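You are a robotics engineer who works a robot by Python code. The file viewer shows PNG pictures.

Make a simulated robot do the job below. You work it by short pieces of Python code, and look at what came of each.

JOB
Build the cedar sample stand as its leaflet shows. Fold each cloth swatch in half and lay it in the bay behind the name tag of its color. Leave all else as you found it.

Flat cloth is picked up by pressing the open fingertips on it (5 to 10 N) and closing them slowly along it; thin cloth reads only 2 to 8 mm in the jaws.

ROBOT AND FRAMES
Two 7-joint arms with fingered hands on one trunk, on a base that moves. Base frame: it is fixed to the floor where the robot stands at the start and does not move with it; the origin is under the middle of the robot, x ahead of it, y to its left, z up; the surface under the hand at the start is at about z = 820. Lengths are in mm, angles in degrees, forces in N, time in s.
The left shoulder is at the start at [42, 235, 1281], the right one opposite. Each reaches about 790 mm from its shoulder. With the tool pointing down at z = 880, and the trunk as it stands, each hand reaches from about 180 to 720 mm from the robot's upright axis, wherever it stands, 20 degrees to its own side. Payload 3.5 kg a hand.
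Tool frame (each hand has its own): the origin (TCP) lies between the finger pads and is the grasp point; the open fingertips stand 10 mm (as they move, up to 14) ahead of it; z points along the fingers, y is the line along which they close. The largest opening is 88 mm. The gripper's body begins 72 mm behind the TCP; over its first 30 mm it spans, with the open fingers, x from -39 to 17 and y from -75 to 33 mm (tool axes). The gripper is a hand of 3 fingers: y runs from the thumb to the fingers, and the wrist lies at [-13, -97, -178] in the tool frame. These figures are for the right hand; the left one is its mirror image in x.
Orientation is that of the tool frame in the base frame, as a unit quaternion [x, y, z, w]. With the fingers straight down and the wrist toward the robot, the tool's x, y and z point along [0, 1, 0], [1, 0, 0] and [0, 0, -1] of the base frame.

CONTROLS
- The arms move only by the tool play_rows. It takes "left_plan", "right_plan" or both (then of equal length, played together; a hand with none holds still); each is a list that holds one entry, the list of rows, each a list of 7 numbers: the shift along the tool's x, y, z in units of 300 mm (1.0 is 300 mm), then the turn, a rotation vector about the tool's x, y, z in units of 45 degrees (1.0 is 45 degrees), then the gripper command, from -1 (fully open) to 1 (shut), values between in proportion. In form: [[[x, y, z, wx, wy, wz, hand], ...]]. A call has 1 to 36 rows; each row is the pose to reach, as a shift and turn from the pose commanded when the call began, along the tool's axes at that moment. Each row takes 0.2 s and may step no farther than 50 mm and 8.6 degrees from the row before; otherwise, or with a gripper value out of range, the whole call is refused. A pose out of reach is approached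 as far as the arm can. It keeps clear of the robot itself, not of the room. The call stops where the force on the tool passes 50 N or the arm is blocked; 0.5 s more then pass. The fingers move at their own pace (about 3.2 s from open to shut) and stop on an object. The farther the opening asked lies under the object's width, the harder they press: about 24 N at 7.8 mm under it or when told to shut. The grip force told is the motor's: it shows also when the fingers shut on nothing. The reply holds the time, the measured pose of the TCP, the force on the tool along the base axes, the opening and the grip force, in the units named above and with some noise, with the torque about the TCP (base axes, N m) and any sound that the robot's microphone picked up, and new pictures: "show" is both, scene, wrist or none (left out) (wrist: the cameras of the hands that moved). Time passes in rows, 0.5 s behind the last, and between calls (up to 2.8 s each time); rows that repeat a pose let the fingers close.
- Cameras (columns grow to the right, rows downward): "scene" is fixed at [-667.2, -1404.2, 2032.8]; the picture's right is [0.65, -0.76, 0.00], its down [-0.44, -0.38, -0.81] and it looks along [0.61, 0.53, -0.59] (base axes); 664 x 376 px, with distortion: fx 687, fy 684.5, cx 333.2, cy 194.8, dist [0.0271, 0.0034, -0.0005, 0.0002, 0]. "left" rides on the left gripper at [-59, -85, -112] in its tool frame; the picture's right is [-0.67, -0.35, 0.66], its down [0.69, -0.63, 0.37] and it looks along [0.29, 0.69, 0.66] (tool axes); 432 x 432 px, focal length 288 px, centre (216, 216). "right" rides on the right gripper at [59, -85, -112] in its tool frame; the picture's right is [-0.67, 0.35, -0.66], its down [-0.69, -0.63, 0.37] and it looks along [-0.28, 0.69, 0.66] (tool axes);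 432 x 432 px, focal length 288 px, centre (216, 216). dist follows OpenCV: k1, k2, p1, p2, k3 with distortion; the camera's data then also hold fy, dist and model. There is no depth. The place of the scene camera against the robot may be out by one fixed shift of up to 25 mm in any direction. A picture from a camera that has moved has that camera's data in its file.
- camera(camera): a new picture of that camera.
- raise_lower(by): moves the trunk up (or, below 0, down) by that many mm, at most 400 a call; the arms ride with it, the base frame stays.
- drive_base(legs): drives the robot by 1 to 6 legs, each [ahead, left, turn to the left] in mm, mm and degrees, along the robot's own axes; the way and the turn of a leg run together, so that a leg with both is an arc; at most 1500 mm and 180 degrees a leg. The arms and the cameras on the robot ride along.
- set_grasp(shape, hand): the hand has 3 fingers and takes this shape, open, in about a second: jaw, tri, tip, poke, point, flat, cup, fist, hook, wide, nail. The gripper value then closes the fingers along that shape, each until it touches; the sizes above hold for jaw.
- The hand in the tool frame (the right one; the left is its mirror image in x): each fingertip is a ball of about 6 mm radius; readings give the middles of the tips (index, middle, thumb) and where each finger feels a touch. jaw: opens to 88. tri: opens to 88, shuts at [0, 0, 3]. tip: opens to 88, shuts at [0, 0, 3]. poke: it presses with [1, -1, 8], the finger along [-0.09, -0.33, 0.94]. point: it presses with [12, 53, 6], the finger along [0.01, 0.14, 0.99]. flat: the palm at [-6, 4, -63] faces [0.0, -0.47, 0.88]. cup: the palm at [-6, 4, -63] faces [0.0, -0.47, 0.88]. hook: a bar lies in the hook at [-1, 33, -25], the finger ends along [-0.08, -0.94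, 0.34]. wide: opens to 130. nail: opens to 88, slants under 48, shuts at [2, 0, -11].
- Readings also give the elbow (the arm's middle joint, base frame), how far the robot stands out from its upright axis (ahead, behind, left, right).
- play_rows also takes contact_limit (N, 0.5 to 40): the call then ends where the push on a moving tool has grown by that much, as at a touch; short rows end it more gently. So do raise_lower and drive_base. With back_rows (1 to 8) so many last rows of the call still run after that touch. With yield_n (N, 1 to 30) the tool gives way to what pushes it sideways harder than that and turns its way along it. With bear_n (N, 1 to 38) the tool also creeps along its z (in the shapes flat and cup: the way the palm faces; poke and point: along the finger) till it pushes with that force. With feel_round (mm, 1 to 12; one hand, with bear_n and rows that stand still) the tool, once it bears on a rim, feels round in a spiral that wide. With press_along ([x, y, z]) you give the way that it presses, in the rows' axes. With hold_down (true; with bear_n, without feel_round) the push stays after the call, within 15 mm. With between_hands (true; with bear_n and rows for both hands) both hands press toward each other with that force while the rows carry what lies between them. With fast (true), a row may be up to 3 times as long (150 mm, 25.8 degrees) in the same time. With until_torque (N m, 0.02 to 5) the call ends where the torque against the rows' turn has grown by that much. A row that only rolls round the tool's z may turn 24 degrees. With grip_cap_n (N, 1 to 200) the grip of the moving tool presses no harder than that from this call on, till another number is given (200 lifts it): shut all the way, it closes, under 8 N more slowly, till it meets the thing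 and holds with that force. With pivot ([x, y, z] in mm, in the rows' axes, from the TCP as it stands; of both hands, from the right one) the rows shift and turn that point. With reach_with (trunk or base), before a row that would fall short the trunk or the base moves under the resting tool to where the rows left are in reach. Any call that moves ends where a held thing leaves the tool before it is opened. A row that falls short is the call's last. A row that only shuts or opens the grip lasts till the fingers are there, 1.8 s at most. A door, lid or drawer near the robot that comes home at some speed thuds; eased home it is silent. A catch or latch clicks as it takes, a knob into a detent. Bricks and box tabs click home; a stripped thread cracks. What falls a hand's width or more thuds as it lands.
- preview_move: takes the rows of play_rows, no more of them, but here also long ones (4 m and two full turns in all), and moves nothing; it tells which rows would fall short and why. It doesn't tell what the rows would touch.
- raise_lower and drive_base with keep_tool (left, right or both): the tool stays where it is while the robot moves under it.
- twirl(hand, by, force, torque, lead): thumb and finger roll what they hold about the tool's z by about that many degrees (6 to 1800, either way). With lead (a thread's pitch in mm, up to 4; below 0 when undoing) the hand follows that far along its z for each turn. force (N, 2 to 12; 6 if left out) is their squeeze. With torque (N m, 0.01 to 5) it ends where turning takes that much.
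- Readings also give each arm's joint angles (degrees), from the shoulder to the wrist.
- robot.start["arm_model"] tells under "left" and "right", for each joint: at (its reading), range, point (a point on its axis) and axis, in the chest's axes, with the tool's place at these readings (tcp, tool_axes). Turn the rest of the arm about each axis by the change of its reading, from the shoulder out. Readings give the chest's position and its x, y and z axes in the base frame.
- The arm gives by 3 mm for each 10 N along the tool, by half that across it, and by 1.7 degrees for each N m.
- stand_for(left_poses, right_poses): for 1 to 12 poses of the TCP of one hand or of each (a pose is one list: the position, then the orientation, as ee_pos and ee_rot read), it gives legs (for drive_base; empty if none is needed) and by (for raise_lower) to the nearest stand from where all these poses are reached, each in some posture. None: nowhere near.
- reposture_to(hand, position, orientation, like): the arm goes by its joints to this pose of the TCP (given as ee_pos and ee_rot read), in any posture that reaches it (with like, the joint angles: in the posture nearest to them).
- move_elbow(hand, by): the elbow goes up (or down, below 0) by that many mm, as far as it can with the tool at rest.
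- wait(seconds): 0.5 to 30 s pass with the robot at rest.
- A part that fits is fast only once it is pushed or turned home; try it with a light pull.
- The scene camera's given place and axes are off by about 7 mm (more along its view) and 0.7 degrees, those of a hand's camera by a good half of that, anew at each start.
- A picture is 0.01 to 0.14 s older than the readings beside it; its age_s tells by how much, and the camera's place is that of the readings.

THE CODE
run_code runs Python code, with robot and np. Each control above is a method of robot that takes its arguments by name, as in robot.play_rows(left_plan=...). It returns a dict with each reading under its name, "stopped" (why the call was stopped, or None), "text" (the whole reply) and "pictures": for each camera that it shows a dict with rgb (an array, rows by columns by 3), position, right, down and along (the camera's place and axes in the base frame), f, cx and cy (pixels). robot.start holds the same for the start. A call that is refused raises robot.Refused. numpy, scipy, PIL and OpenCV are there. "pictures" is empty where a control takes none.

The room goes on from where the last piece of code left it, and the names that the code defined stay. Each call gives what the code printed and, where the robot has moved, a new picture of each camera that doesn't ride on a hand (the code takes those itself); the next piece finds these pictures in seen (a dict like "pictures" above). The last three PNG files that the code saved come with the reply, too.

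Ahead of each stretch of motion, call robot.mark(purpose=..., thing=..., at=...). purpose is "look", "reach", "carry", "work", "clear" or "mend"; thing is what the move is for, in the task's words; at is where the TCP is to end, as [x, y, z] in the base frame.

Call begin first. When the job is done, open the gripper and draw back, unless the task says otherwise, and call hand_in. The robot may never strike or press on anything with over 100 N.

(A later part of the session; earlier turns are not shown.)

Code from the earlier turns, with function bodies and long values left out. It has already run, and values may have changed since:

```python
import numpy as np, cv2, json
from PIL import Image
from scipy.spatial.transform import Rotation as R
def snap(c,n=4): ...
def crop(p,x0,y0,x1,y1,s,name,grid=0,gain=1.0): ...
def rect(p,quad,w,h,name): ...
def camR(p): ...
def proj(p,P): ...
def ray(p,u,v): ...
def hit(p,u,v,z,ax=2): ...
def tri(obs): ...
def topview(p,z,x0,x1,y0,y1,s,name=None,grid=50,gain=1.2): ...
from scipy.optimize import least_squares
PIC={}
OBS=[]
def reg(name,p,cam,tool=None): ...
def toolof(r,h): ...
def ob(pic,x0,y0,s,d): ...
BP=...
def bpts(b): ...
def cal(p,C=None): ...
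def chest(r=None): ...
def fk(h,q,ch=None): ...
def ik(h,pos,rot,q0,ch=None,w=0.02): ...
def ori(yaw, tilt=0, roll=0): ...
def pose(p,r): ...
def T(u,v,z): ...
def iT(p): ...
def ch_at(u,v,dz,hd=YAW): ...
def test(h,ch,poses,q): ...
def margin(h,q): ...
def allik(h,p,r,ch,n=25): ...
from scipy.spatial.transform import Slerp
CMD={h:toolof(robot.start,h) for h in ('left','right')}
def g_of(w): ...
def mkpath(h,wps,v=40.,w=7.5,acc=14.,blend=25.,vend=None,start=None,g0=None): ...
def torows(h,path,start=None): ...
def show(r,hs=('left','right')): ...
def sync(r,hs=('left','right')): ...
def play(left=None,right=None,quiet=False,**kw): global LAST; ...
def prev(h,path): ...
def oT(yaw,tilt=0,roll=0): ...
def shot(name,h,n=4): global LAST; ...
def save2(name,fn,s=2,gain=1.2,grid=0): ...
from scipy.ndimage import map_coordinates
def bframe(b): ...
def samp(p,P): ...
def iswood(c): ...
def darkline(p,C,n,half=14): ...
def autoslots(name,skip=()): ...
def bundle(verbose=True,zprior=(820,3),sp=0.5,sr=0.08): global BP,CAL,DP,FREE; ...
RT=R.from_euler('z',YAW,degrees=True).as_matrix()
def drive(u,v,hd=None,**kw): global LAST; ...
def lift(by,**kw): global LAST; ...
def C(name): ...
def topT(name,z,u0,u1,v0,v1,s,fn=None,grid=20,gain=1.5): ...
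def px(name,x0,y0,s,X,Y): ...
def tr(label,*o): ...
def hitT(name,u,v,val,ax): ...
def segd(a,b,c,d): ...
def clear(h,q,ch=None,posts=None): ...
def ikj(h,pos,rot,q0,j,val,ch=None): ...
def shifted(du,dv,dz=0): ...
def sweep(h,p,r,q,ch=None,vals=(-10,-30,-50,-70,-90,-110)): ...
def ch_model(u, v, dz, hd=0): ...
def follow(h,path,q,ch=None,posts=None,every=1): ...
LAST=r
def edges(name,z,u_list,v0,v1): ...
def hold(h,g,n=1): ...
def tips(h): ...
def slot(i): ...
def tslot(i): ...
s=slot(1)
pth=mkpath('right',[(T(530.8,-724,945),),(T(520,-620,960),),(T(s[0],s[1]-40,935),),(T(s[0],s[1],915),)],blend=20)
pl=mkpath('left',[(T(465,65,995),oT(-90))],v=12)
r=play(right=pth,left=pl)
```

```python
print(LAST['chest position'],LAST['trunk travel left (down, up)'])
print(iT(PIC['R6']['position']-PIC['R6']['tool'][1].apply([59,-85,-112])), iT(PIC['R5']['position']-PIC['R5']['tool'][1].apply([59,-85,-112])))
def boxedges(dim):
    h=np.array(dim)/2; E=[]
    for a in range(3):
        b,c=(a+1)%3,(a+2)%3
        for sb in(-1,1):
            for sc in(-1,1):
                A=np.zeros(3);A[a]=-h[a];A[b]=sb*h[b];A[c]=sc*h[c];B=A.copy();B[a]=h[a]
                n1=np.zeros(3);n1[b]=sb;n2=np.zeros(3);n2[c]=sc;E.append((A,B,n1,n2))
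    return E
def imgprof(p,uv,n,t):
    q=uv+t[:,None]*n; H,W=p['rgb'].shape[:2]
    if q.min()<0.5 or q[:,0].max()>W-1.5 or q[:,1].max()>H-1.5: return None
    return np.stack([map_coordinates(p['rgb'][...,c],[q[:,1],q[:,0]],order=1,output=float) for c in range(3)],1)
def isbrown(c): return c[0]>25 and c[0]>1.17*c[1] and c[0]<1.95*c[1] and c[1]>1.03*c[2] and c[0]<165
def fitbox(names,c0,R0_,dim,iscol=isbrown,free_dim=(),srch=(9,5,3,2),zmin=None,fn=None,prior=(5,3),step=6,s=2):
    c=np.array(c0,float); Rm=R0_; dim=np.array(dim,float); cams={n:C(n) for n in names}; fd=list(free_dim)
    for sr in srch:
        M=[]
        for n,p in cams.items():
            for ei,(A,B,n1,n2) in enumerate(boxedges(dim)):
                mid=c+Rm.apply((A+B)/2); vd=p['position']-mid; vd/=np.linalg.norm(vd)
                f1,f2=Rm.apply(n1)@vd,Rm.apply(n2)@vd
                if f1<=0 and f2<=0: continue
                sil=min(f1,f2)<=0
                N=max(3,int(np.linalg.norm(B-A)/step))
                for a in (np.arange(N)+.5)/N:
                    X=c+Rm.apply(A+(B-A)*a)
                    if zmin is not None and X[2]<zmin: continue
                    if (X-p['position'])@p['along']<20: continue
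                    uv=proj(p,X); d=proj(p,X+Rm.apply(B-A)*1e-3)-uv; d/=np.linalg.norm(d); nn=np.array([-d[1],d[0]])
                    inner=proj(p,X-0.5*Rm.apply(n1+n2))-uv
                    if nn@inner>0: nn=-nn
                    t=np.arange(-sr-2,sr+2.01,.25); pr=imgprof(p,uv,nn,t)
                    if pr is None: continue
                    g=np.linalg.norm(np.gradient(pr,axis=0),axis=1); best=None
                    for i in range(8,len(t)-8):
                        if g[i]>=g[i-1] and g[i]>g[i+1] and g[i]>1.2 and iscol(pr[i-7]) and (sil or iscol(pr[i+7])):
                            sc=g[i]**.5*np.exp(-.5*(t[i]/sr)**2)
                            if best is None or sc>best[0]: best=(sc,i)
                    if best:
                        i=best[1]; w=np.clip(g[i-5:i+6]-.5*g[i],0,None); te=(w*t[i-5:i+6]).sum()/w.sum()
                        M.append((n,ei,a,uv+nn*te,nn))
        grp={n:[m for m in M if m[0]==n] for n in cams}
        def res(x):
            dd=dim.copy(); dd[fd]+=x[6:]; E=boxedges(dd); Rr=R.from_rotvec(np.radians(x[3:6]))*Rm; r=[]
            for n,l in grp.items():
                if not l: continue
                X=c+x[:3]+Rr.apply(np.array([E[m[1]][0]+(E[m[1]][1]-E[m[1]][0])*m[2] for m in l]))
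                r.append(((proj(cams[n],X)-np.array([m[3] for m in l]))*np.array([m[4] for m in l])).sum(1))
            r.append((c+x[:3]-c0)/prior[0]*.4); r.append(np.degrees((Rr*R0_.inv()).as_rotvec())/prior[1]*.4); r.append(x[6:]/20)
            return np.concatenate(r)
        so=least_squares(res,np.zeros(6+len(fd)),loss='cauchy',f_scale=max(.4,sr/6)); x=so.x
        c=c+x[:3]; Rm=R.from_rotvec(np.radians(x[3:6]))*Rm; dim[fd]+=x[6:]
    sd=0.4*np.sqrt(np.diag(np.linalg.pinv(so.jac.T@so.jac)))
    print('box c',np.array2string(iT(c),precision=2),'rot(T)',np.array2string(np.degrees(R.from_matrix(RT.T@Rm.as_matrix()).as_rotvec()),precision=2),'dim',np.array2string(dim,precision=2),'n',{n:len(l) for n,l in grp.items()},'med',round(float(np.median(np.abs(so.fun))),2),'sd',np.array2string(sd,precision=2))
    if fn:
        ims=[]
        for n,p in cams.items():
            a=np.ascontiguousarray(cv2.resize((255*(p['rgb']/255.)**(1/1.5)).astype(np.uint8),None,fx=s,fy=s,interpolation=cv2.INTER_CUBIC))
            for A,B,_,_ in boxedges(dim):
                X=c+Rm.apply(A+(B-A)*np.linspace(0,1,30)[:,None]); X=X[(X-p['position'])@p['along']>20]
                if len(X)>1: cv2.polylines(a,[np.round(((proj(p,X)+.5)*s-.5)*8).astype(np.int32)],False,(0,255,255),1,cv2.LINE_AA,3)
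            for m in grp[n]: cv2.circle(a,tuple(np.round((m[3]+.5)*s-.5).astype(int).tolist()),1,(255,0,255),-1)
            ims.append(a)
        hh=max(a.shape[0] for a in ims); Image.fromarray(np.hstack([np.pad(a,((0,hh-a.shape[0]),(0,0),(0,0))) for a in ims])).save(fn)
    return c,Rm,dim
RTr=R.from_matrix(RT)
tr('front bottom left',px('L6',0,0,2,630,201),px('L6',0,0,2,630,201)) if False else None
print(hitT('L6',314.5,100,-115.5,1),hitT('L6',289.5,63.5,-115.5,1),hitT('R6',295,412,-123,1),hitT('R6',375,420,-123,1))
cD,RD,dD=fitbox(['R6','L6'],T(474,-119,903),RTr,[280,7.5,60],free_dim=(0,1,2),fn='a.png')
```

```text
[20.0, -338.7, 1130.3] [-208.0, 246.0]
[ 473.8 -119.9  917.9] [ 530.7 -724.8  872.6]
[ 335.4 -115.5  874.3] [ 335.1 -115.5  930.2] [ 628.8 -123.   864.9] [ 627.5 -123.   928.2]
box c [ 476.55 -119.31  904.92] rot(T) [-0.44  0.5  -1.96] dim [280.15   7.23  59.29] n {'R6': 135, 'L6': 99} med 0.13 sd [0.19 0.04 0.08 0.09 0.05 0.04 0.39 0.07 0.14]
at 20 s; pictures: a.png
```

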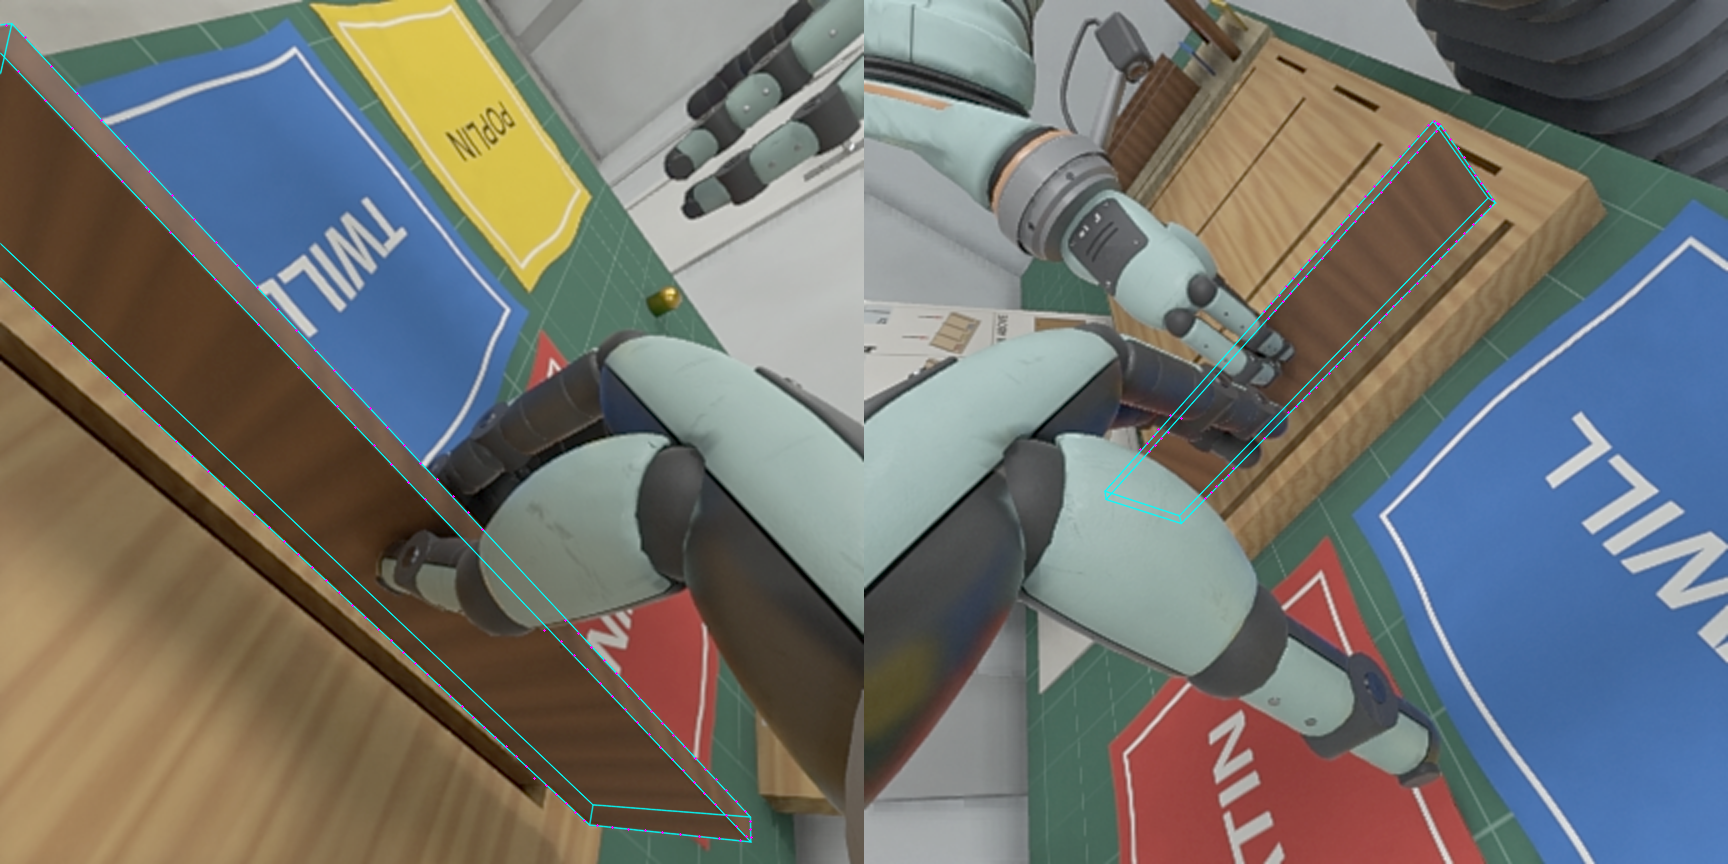

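```python
autoslots('R5',skip=('hL','hR')); autoslots('L6'); autoslots('R6')
print([o for o in OBS if o[0] in('R6','L6')])
crop(PIC['R6'],230,360,310,425,12,'a.png',10,1.5)
crop(PIC['L6'],270,50,340,130,12,'b.png',10,1.5)
P=bpts(BP); print(proj(C('R6'),P['s1b']),proj(C('L6'),P['s1f']))
```

```text
R5 {'s2': (14, 9.5, 0.65), 's3': (19, 7.5, 0.14), 's4': (15, 8.5, -0.03)}
L6 {'s1': (14, 8.8, -0.17), 's2': (13, 8.3, -0.16), 's3': (14, 8.3, -0.11), 's4': (6, 10.3, 0.39), 't2': (7, 5.5, 0.39), 't3': (7, 5.0, 0.16)}
R6 {}
[('L6', 's1f', np.float64(322.6075735518359), np.float64(110.42320238114858)), ('L6', 's2f', np.float64(257.7451054915309), np.float64(71.40436522122903)), ('L6', 's3f', np.float64(218.95567029666816), np.float64(49.506428675171094)), ('L6', 's4f', np.float64(194.93954671780492), np.float64(33.44208214846313)), ('L6', 't2l', np.float64(256.39863409494177), np.float64(54.23944443930097)), ('L6', 't2r', np.float64(234.86431568278294), np.float64(43.05391737593695)), ('L6', 't3l', np.float64(220.13569913578038), np.float64(35.35679607099206)), ('L6', 't3r', np.float64(206.302379284807), np.float64(28.1191436863636))]
[271.4 397. ] [322.9 110.3]
at 20 s; pictures: a.png, b.png
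```

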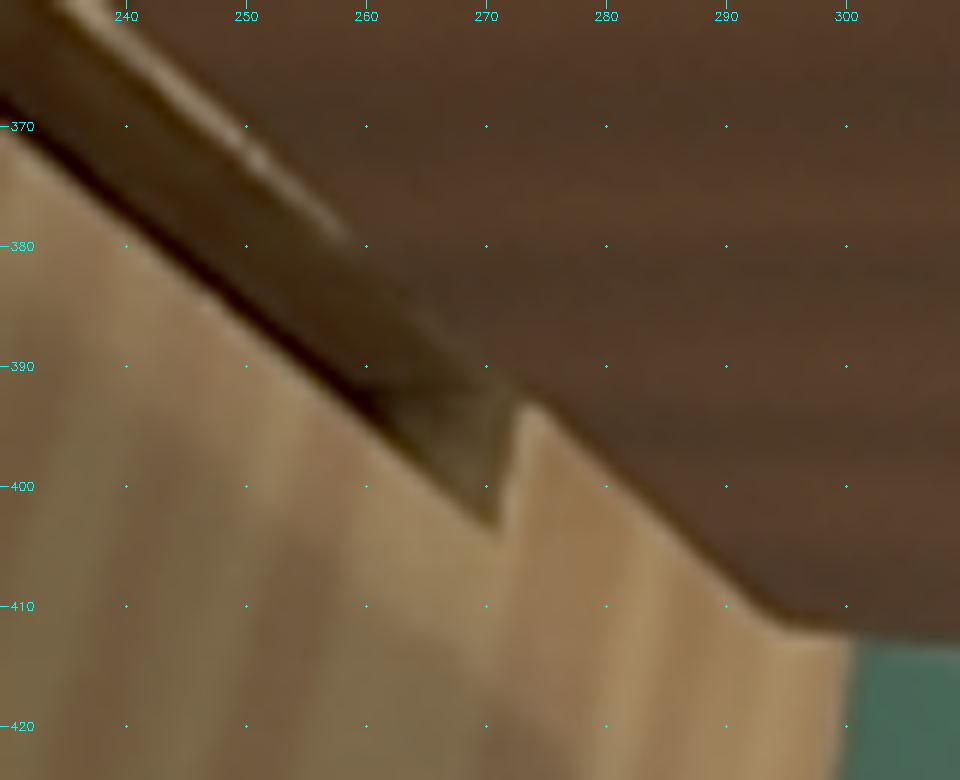

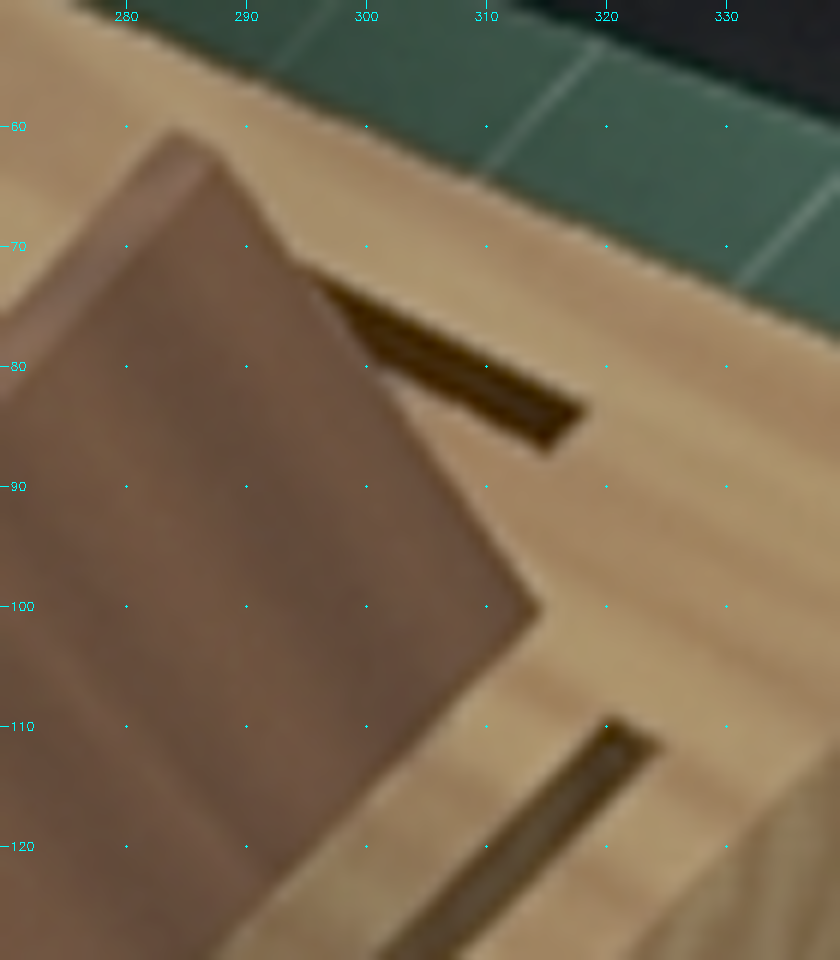

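```python
def target_for(tool,c,Rm,c_t,R_t):
    p,r=tool; D=R_t*Rm.inv(); return c_t+D.apply(p-c), D*r
def settle(h):
    global LAST
    r=robot.camera(camera=h); return r
tp,trr=target_for(toolof(LAST,'right'),cD,RD,T(s[0],s[1],BP['zt']+29.7+3),RTr)
print(iT(tp)); sync(LAST)
robot.mark(purpose='carry',thing='first divider',at=tp.tolist())
r=play(right=mkpath('right',[(tp,trr)],v=12,w=1.5,acc=6))
shot('R7','right'); shot('L7','left')
cD,RD,_=fitbox(['R7','L7'],T(s[0],s[1],BP['zt']+29.7+3),RTr,dD,fn='a.png',srch=(4,3,2))
fitbox(['R7'],cD,RD,dD,srch=(2,));fitbox(['L7'],cD,RD,dD,srch=(2,))
```

```text
[ 471.1 -119.3  897. ]
t 21.1 stopped: None
  right T [ 470.7 -119.4  896.3] yaw 91.85 zax [ 0.006  0.006 -1.   ] F [ 0.2 -3.1  0.1] Tq [0.16 0.03 0.06] w 1.9 gf 24.4 q [ 94.   8. -75.  69. 108. -58.  -1.]
   right_touch [[4.7, 5.8, 3.5], [-8.7, 4.8, 3.0], [0.5, -3.2, 3.1]]
   right joints allow a turn about the tool's z of [80.0, -40.0]
box c [ 473.05 -119.44  882.71] rot(T) [-0.36  0.44  1.44] dim [280.15   7.23  59.29] n {'R7': 126, 'L7': 109} med 0.14 sd [0.17 0.04 0.06 0.07 0.04 0.03]
box c [ 472.39 -119.66  883.  ] rot(T) [-0.27  0.36  1.38] dim [280.15   7.23  59.29] n {'R7': 126} med 0.13 sd [1.34 0.29 0.51 0.18 0.15 0.13]
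box c [ 474.26 -112.69  888.03] rot(T) [-1.76 -0.24  2.36] dim [280.15   7.23  59.29] n {'L7': 109} med 0.12 sd [1.07 2.52 2.12 0.74 0.41 0.49]
at 21 s; pictures: scene, a.png
```

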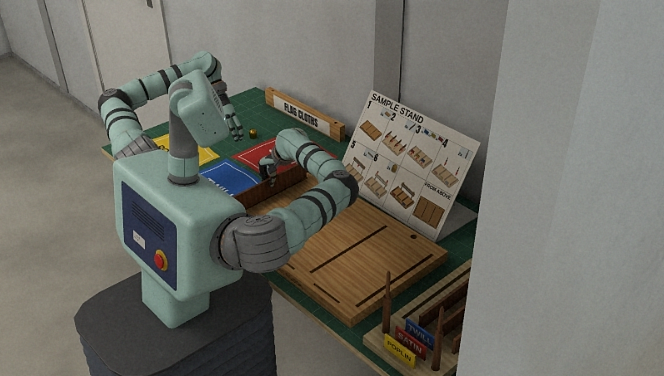

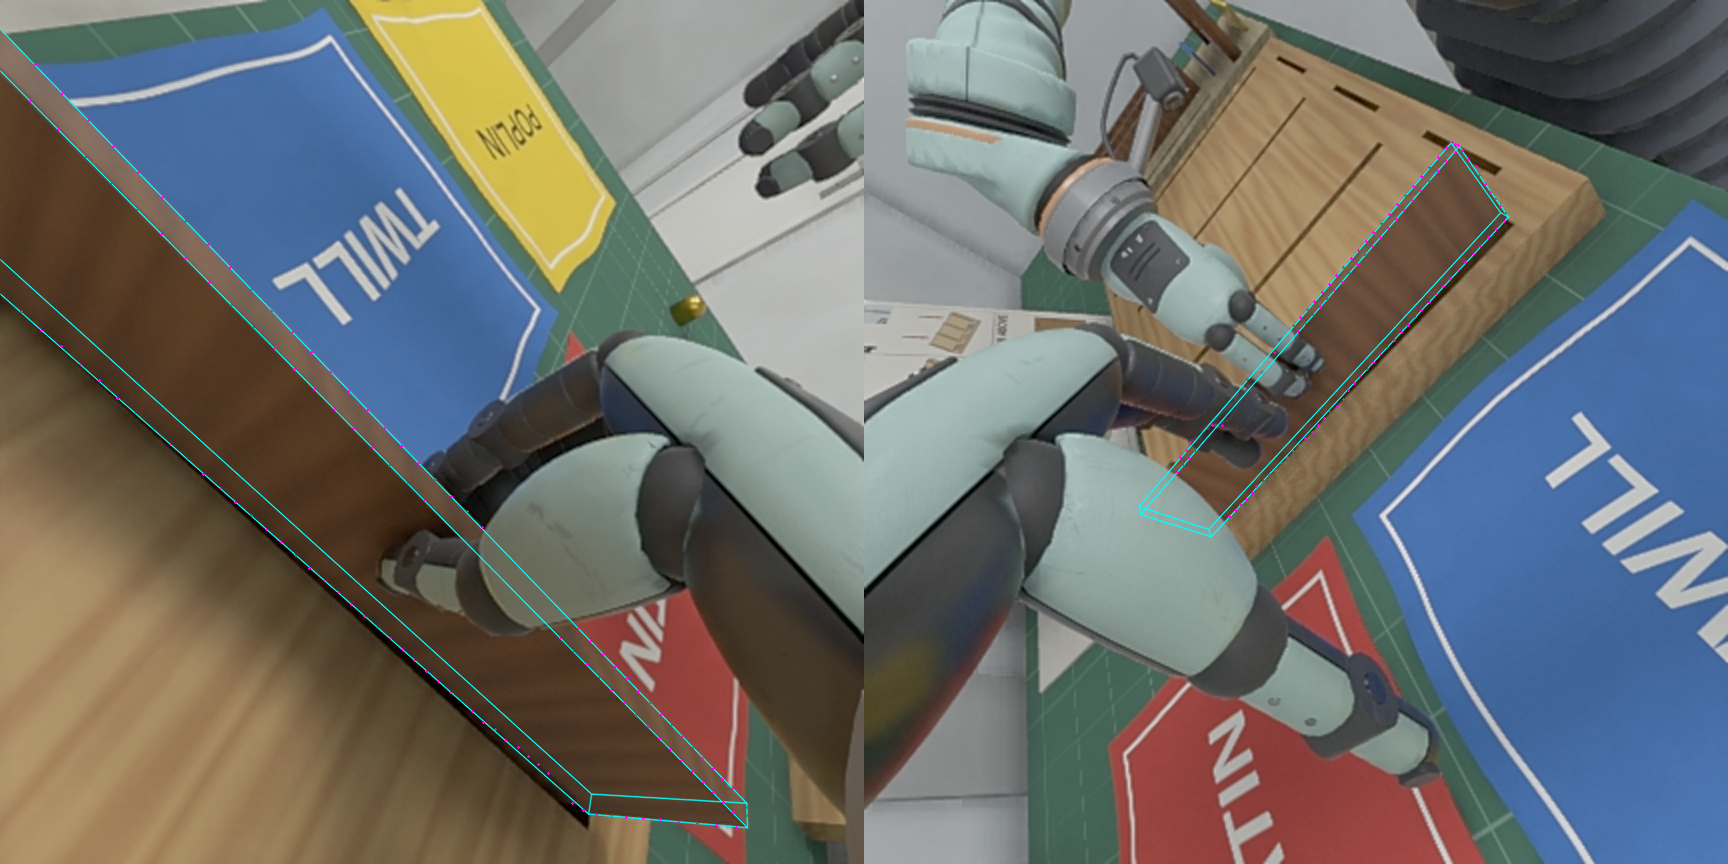

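```python
r=robot.camera(camera='right'); print({k:v for k,v in r.items() if k!='pictures'})
shot('R7','right'); shot('L7','left')
cD,RD,_=fitbox(['R7','L7'],cD,RD,dD,fn='a.png',srch=(6,3,2))
print(iT(PIC['R7']['position']-PIC['R7']['tool'][1].apply([59,-85,-112])))
```

```text
{'stopped': None, 'text': 'taken', 'taken': ''}
box c [ 473.08 -119.45  882.72] rot(T) [-0.35  0.44  1.43] dim [280.15   7.23  59.29] n {'R7': 126, 'L7': 110} med 0.14 sd [0.17 0.04 0.06 0.07 0.04 0.03]
[ 470.9 -120.1  895.8]
at 21 s; pictures: a.png
```

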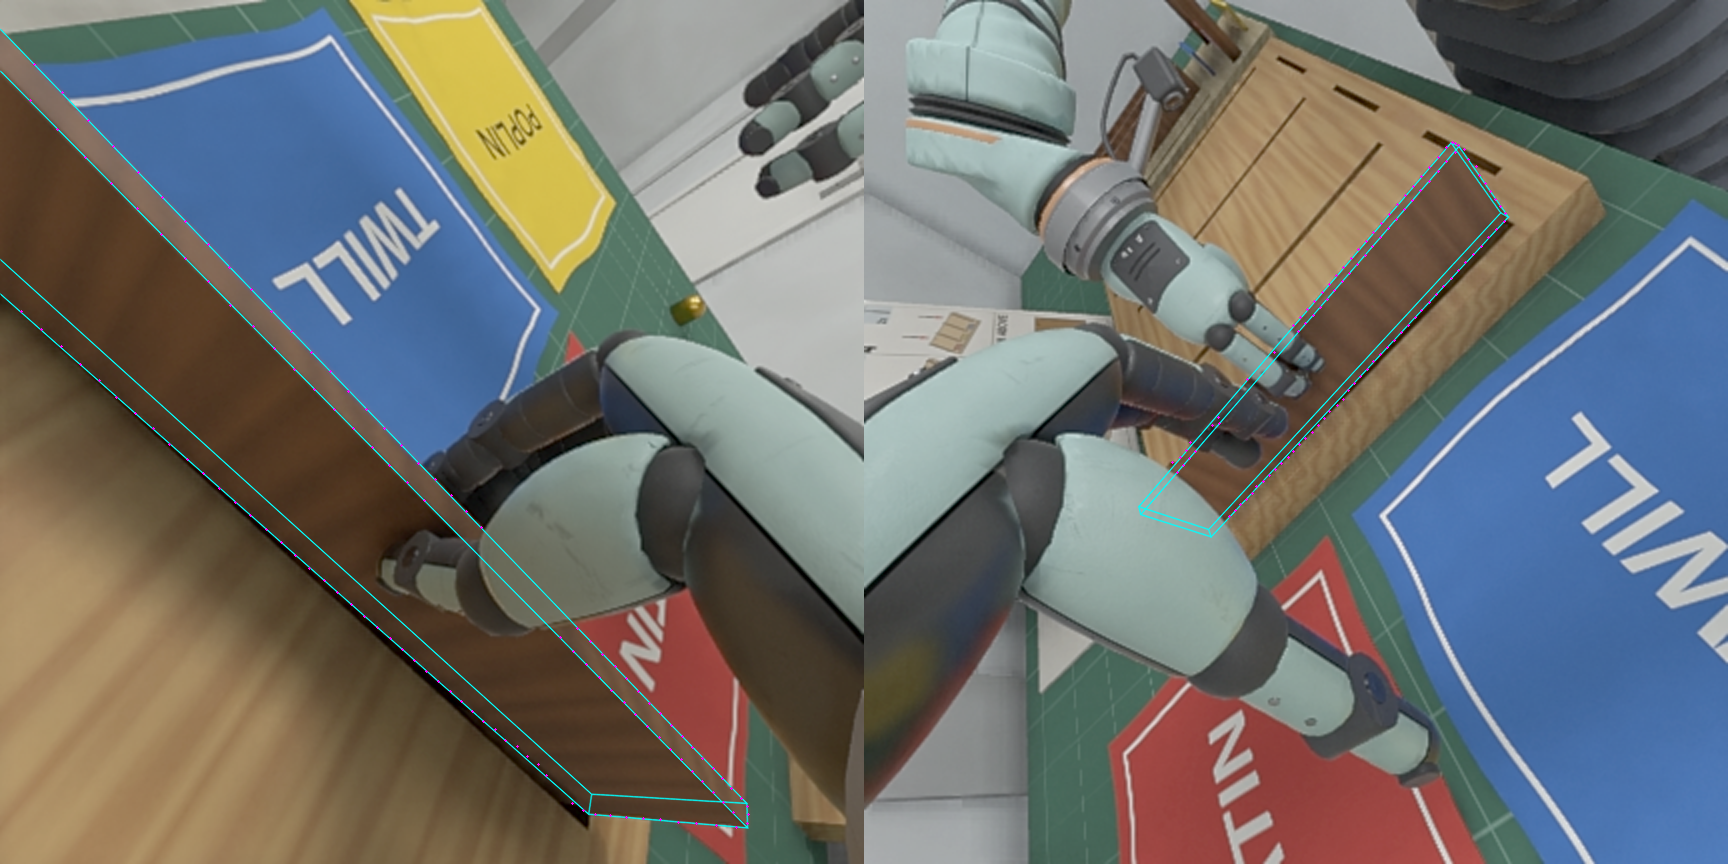

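```python
def wait(t=0.6,hs=('right',)):
    global LAST
    r=robot.wait(seconds=t); LAST=r; show(r,hs); return r
wait(1.0)
shot('R7','right'); shot('L7','left')
cD,RD,_=fitbox(['R7','L7'],cD,RD,dD,srch=(6,3,2))
```

```text
t 22.1 stopped: None
  right T [ 471.  -119.5  896.5] yaw 91.85 zax [ 0.005  0.008 -1.   ] F [ 0.1 -3.1  0.1] Tq [0.16 0.03 0.06] w 1.9 gf 23.3 q [ 94.   8. -75.  69. 108. -58.  -1.]
   left_mean force [-0.14, 0.75, -0.14]
   right_mean force [-0.15, -3.17, 0.09]
   right_touch [[5.3, 4.6, 2.6], [-8.8, 5.2, 2.9], [0.1, -3.0, 2.5]]
box c [ 473.38 -119.63  882.8 ] rot(T) [-0.35  0.45  1.43] dim [280.15   7.23  59.29] n {'R7': 127, 'L7': 109} med 0.17 sd [0.19 0.04 0.06 0.07 0.04 0.03]
at 22 s; pictures: scene
```

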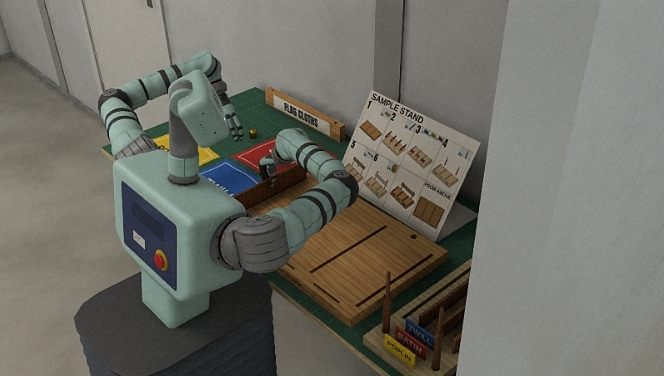

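```python
sync(LAST)
tp,trr=target_for(toolof(LAST,'right'),cD,RD,T(s[0],s[1],BP['zt']+29.7+2),RTr)
r=play(right=mkpath('right',[(tp,trr)],v=4,w=.5,acc=3)+[(tp,trr,1.0)])
shot('R8','right'); shot('L8','left')
cD,RD,_=fitbox(['R8','L8'],T(s[0],s[1],BP['zt']+29.7+2),RTr,dD,srch=(5,3,2))
crop(PIC['R8'],230,340,390,432,7,'a.png',0,1.8)
crop(PIC['L8'],270,50,350,130,10,'b.png',0,1.5)
```

```text
t 23.2 stopped: None
  right T [ 471.7 -119.4  896.8] yaw 90.82 zax [ 0.015  0.017 -1.   ] F [-1.1  0.6 -1.3] Tq [-0.2  -0.04  0.02] w 1.9 gf 24.3 q [ 94.   9. -75.  71. 106. -57.   1.]
   right_touch [[4.4, 5.0, 2.5], [-8.8, 4.9, 3.5], [-0.5, -3.4, 3.1]]
   right joints allow a turn about the tool's z of [80.0, -40.0]
box c [ 474.2  -119.19  883.14] rot(T) [ 0.27 -0.13  0.39] dim [280.15   7.23  59.29] n {'R8': 127, 'L8': 108} med 0.16 sd [0.16 0.05 0.06 0.06 0.04 0.03]
at 23 s; pictures: scene, a.png, b.png
```

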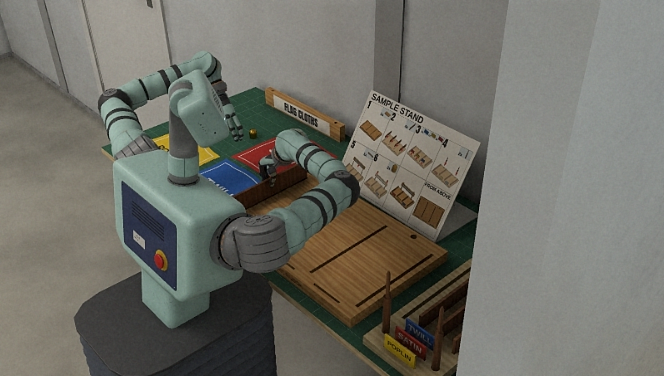

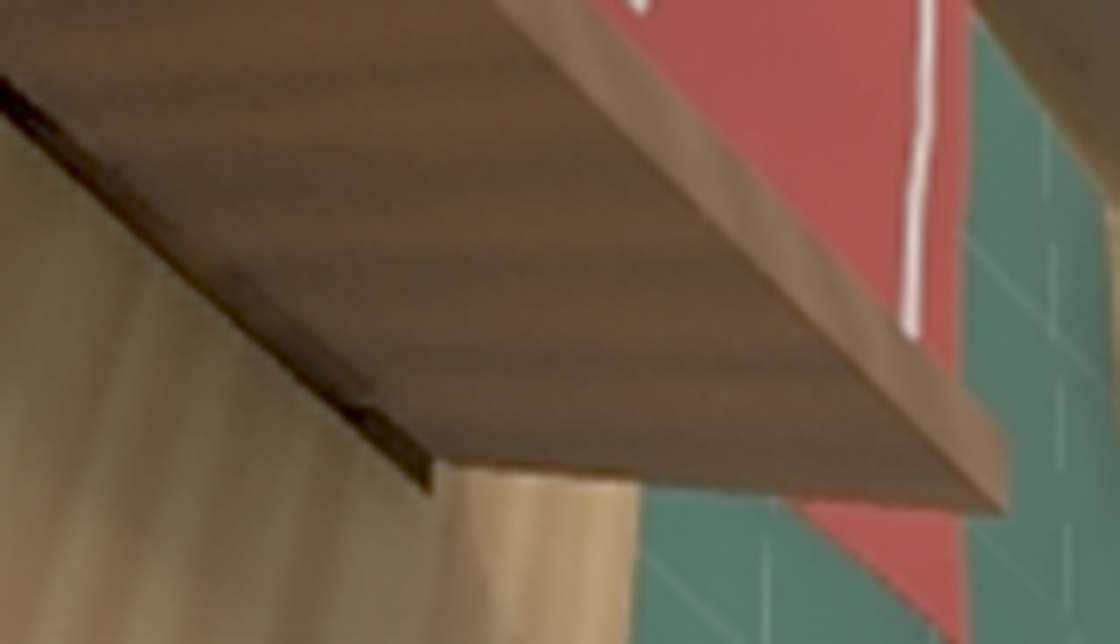

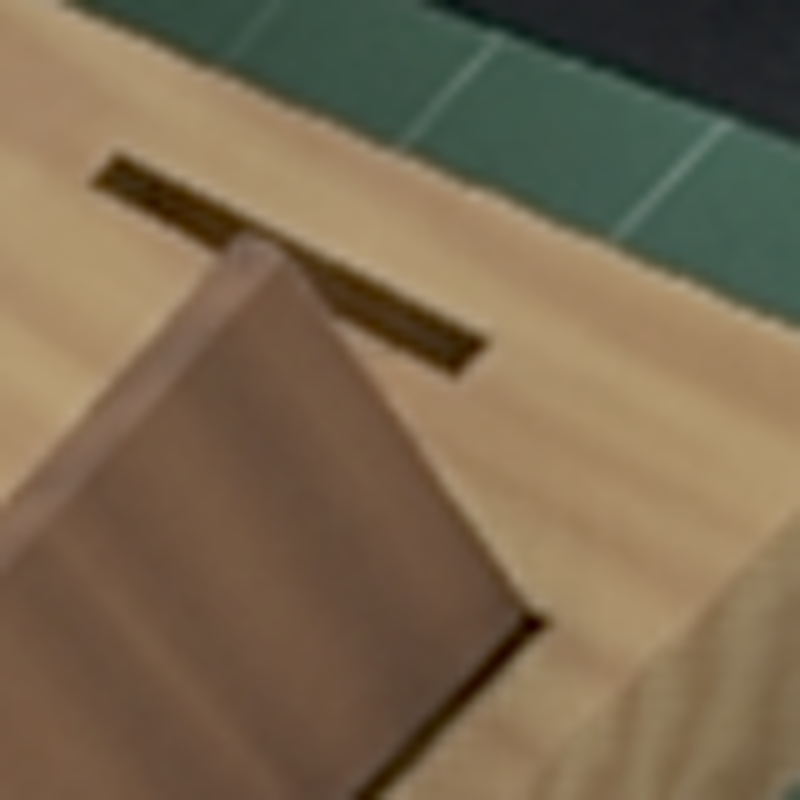

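```python
def line(h,p1,r1,n,g,start=None):
    p0,r0=start or CMD[h]; sl=Slerp([0,1],R.concatenate([r0,r1]))
    return [(p0+(p1-p0)*(i+1)/n,sl((i+1)/n),g) for i in range(n)]
sync(LAST)
tp,trr=target_for(toolof(LAST,'right'),cD,RD,T(s[0],s[1],BP['zt']+29.7+2),RTr)
robot.mark(purpose='work',thing='first divider into its slot',at=(tp-[0,0,24]).tolist())
a=line('right',tp,trr,2,1.0); b=line('right',tp-[0,0,6],trr,3,1.0,(tp,trr)); c=line('right',tp-[0,0,27],trr,6,1.0,(tp-[0,0,6],trr))
r=play(right=a+b+c,contact_limit=8)
shot('R9','right'); shot('L9','left')
cD,RD,_=fitbox(['R9','L9'],cD+toolof(LAST,'right')[0]-PIC['R8']['tool'][0],RD,dD,srch=(5,3,2),zmin=852,fn='a.png')
```

```text
t 25.5 stopped: stopped in row 9 (right hand): the force on the tool changed by as much as was asked; the commanded pose now lies on the row's line, as far along as the tool got
  right T [ 471.7 -119.5  884.4] yaw 90.36 zax [ 0.013  0.017 -1.   ] F [-1.4 -2.  -1.7] Tq [ 0.09  0.07 -0.17] w 1.9 gf 24.1 q [ 92.   8. -76.  70. 104. -56.   0.]
   right_touch [[4.9, 5.2, 2.5], [-9.1, 5.0, 3.5], [0.2, -2.8, 2.5]]
   right joints allow a turn about the tool's z of [80.0, -40.0]
   stopped in row 9 (right hand) the force on the tool changed by as much as was asked; the commanded pose now lies on the row's line, as far along as the tool got
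box c [ 473.99 -119.53  870.73] rot(T) [ 0.16  0.06 -0.14] dim [280.15   7.23  59.29] n {'R9': 81, 'L9': 65} med 0.12 sd [0.17 0.14 0.06 0.3  0.06 0.04]
at 26 s; pictures: scene, a.png
```

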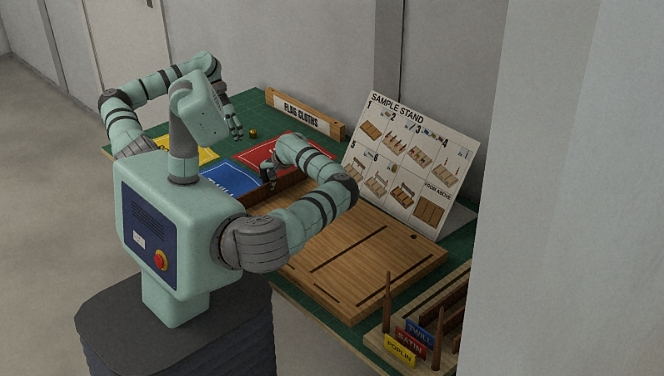

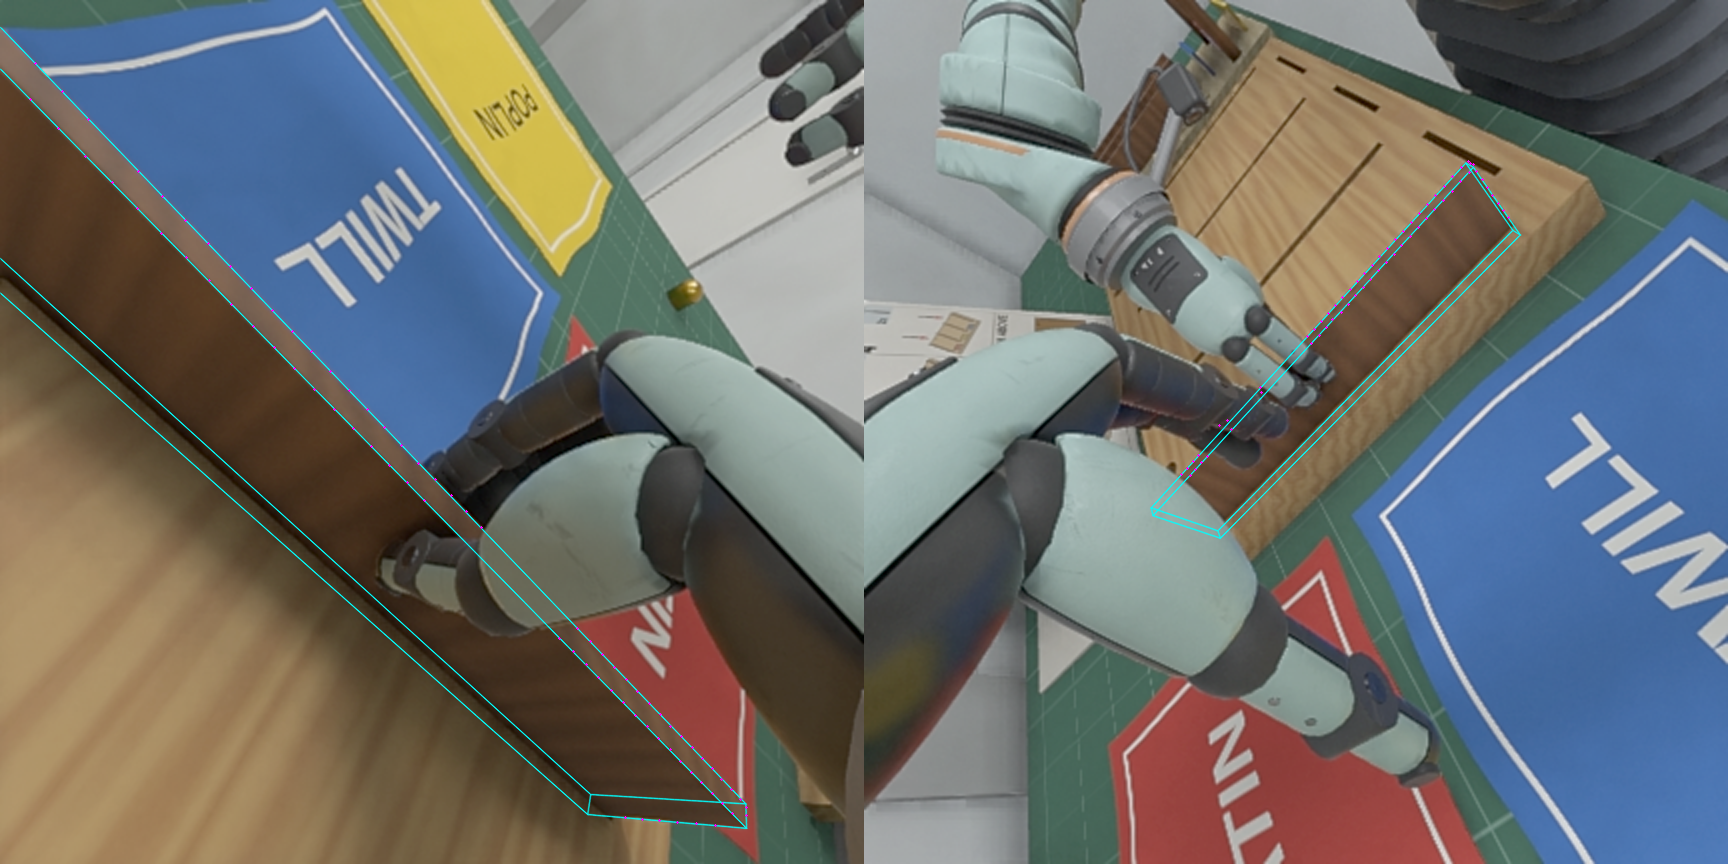

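```python
for d in (0,10,15,20,25): print(d,proj(C('R6'),T(614.7,-123.4,850.7-d)),proj(C('R6'),T(614.7,-115.1,850.7-d)))
r=play(right=hold('right',1.0,8),bear_n=18)
shot('R10','right'); shot('L10','left')
cD,RD,_=fitbox(['R10','L10'],cD+toolof(LAST,'right')[0]-PIC['R9']['tool'][0],RD,dD,srch=(6,3,2),zmin=852)
```

```text
0 [270.3 402.4] [272.5 391.8]
10 [261.  401.6] [263.4 391.2]
15 [256.6 401.2] [259. 391.]
20 [252.2 400.8] [254.7 390.7]
25 [248.  400.4] [250.6 390.5]
t 27.4 stopped: None
  right T [ 471.6 -118.6  876.4] yaw 90.37 zax [ 0.015  0.023 -1.   ] F [-1.8 -4.5 17.4] Tq [ 0.05 -0.08 -0.11] w 2.2 gf 23.6 q [ 91.   7. -76.  69. 104. -55.  -1.]
   left_mean force [1.7, 0.85, 0.94]
   right_mean force [-0.03, -2.83, 13.3]
   right_touch [[5.1, 5.1, 3.5], [-8.9, 4.0, 2.8], [-0.3, -3.6, 2.5]]
   right joints allow a turn about the tool's z of [80.0, -40.0]
box c [ 474.12 -118.74  864.54] rot(T) [-0.51  0.02  0.01] dim [280.15   7.23  59.29] n {'R10': 84, 'L10': 61} med 0.13 sd [0.16 0.17 0.07 0.37 0.07 0.04]
at 27 s; pictures: scene
```

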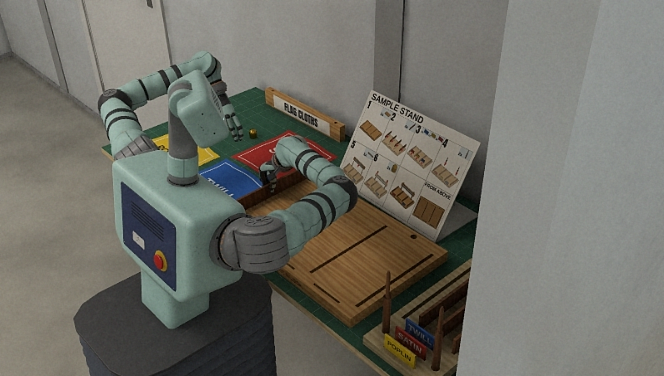

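```python
p0,r0=toolof(LAST,'right'); sync(LAST)
r=play(right=line('right',p0+[0,0,3.5],r0,3,1.0)+[(p0+[0,0,3.5],r0,1.0)]*2)
shot('R11','right',2); shot('L11','left',2)
cD2,RD2,_=fitbox(['R11','L11'],cD,RD,dD,srch=(5,3,2),zmin=852)
```

```text
t 28.5 stopped: None
  right T [ 471.7 -118.6  877. ] yaw 90.37 zax [ 0.013  0.019 -1.   ] F [-1.3 -3.7  9.8] Tq [ 0.1   0.05 -0.09] w 2.2 gf 24.0 q [ 91.   7. -76.  69. 104. -56.  -0.]
   left_mean force [1.86, 0.85, 0.59]
   right_mean force [-1.7, -3.56, 9.78]
   right_touch [[5.4, 4.5, 3.2], [-8.4, 5.4, 3.6], [0.0, -2.6, 3.5]]
   right joints allow a turn about the tool's z of [80.0, -40.0]
box c [ 474.11 -118.85  864.36] rot(T) [-0.52  0.02  0.02] dim [280.15   7.23  59.29] n {'R11': 83, 'L11': 61} med 0.11 sd [0.16 0.16 0.06 0.34 0.06 0.04]
at 29 s; pictures: scene
```

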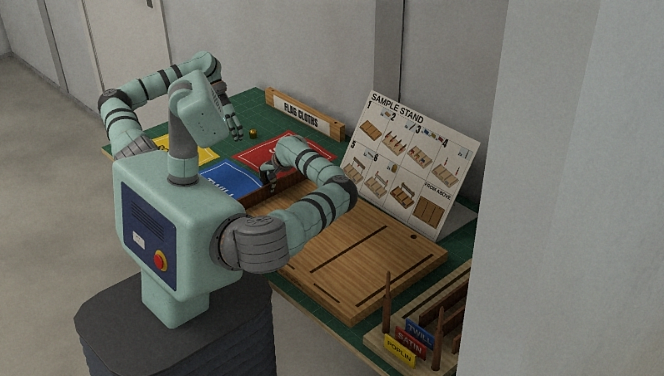

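```python
p0,r0=CMD['right']
r=play(right=line('right',p0+[0,0,7],r0,3,1.0)+[(p0+[0,0,7],r0,1.0)]*2)
shot('R11','right',2); shot('L11','left',2)
cD2,RD2,_=fitbox(['R11','L11'],cD,RD,dD,srch=(5,3,2),zmin=852)
```

```text
t 29.6 stopped: None
  right T [ 472.1 -118.6  880.1] yaw 90.36 zax [ 0.013  0.017 -1.   ] F [ 0.4 -1.6  0.4] Tq [-0.05  0.14 -0.2 ] w 1.9 gf 24.1 q [ 92.   8. -76.  69. 104. -56.   0.]
   left_mean force [1.04, 0.98, 0.5]
   right_mean force [0.24, -1.57, 0.38]
   right_touch [[5.2, 5.1, 3.0], [-9.3, 6.0, 2.8], [0.2, -3.0, 3.6]]
   right joints allow a turn about the tool's z of [80.0, -40.0]
box c [ 474.32 -118.87  866.84] rot(T) [-0.59 -0.08 -0.04] dim [280.15   7.23  59.29] n {'R11': 83, 'L11': 63} med 0.11 sd [0.16 0.14 0.06 0.3  0.06 0.04]
at 30 s; pictures: scene
```

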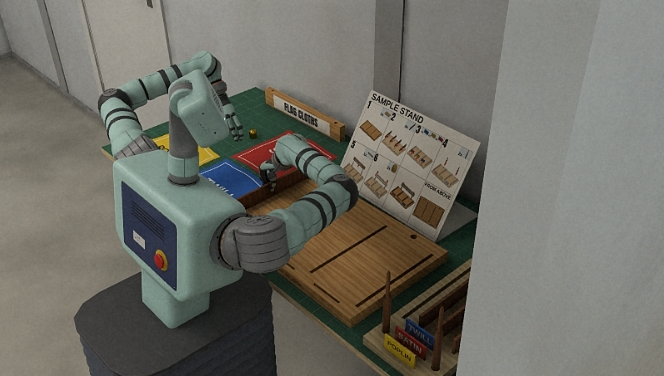

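```python
crop(PIC['R0'],105,175,145,215,24,'a.png',5,3.0)
crop(PIC['R0'],175,250,215,290,24,'b.png',5,2.0)
crop(PIC['L3'],295,75,375,165,12,'c.png',5,2.2)
for d in (0,10,16,20,25): print(d,proj(C('R0'),T(614.7,-287.3,850.7-d)),proj(C('R0'),T(614.7,-455.4,850.7-d)),proj(C('L3'),T(312.2,-249,850.7-d)))
```

```text
0 [133.1 187. ] [198.8 260.9] [307.3  87.7]
10 [130.3 189.5] [195.3 262.3] [310.6  92.5]
16 [128.6 191. ] [193.3 263.2] [312.6  95.3]
20 [127.6 192. ] [192.  263.7] [313.8  97.1]
25 [126.2 193.3] [190.3 264.4] [315.4  99.4]
at 30 s; pictures: a.png, b.png, c.png
```

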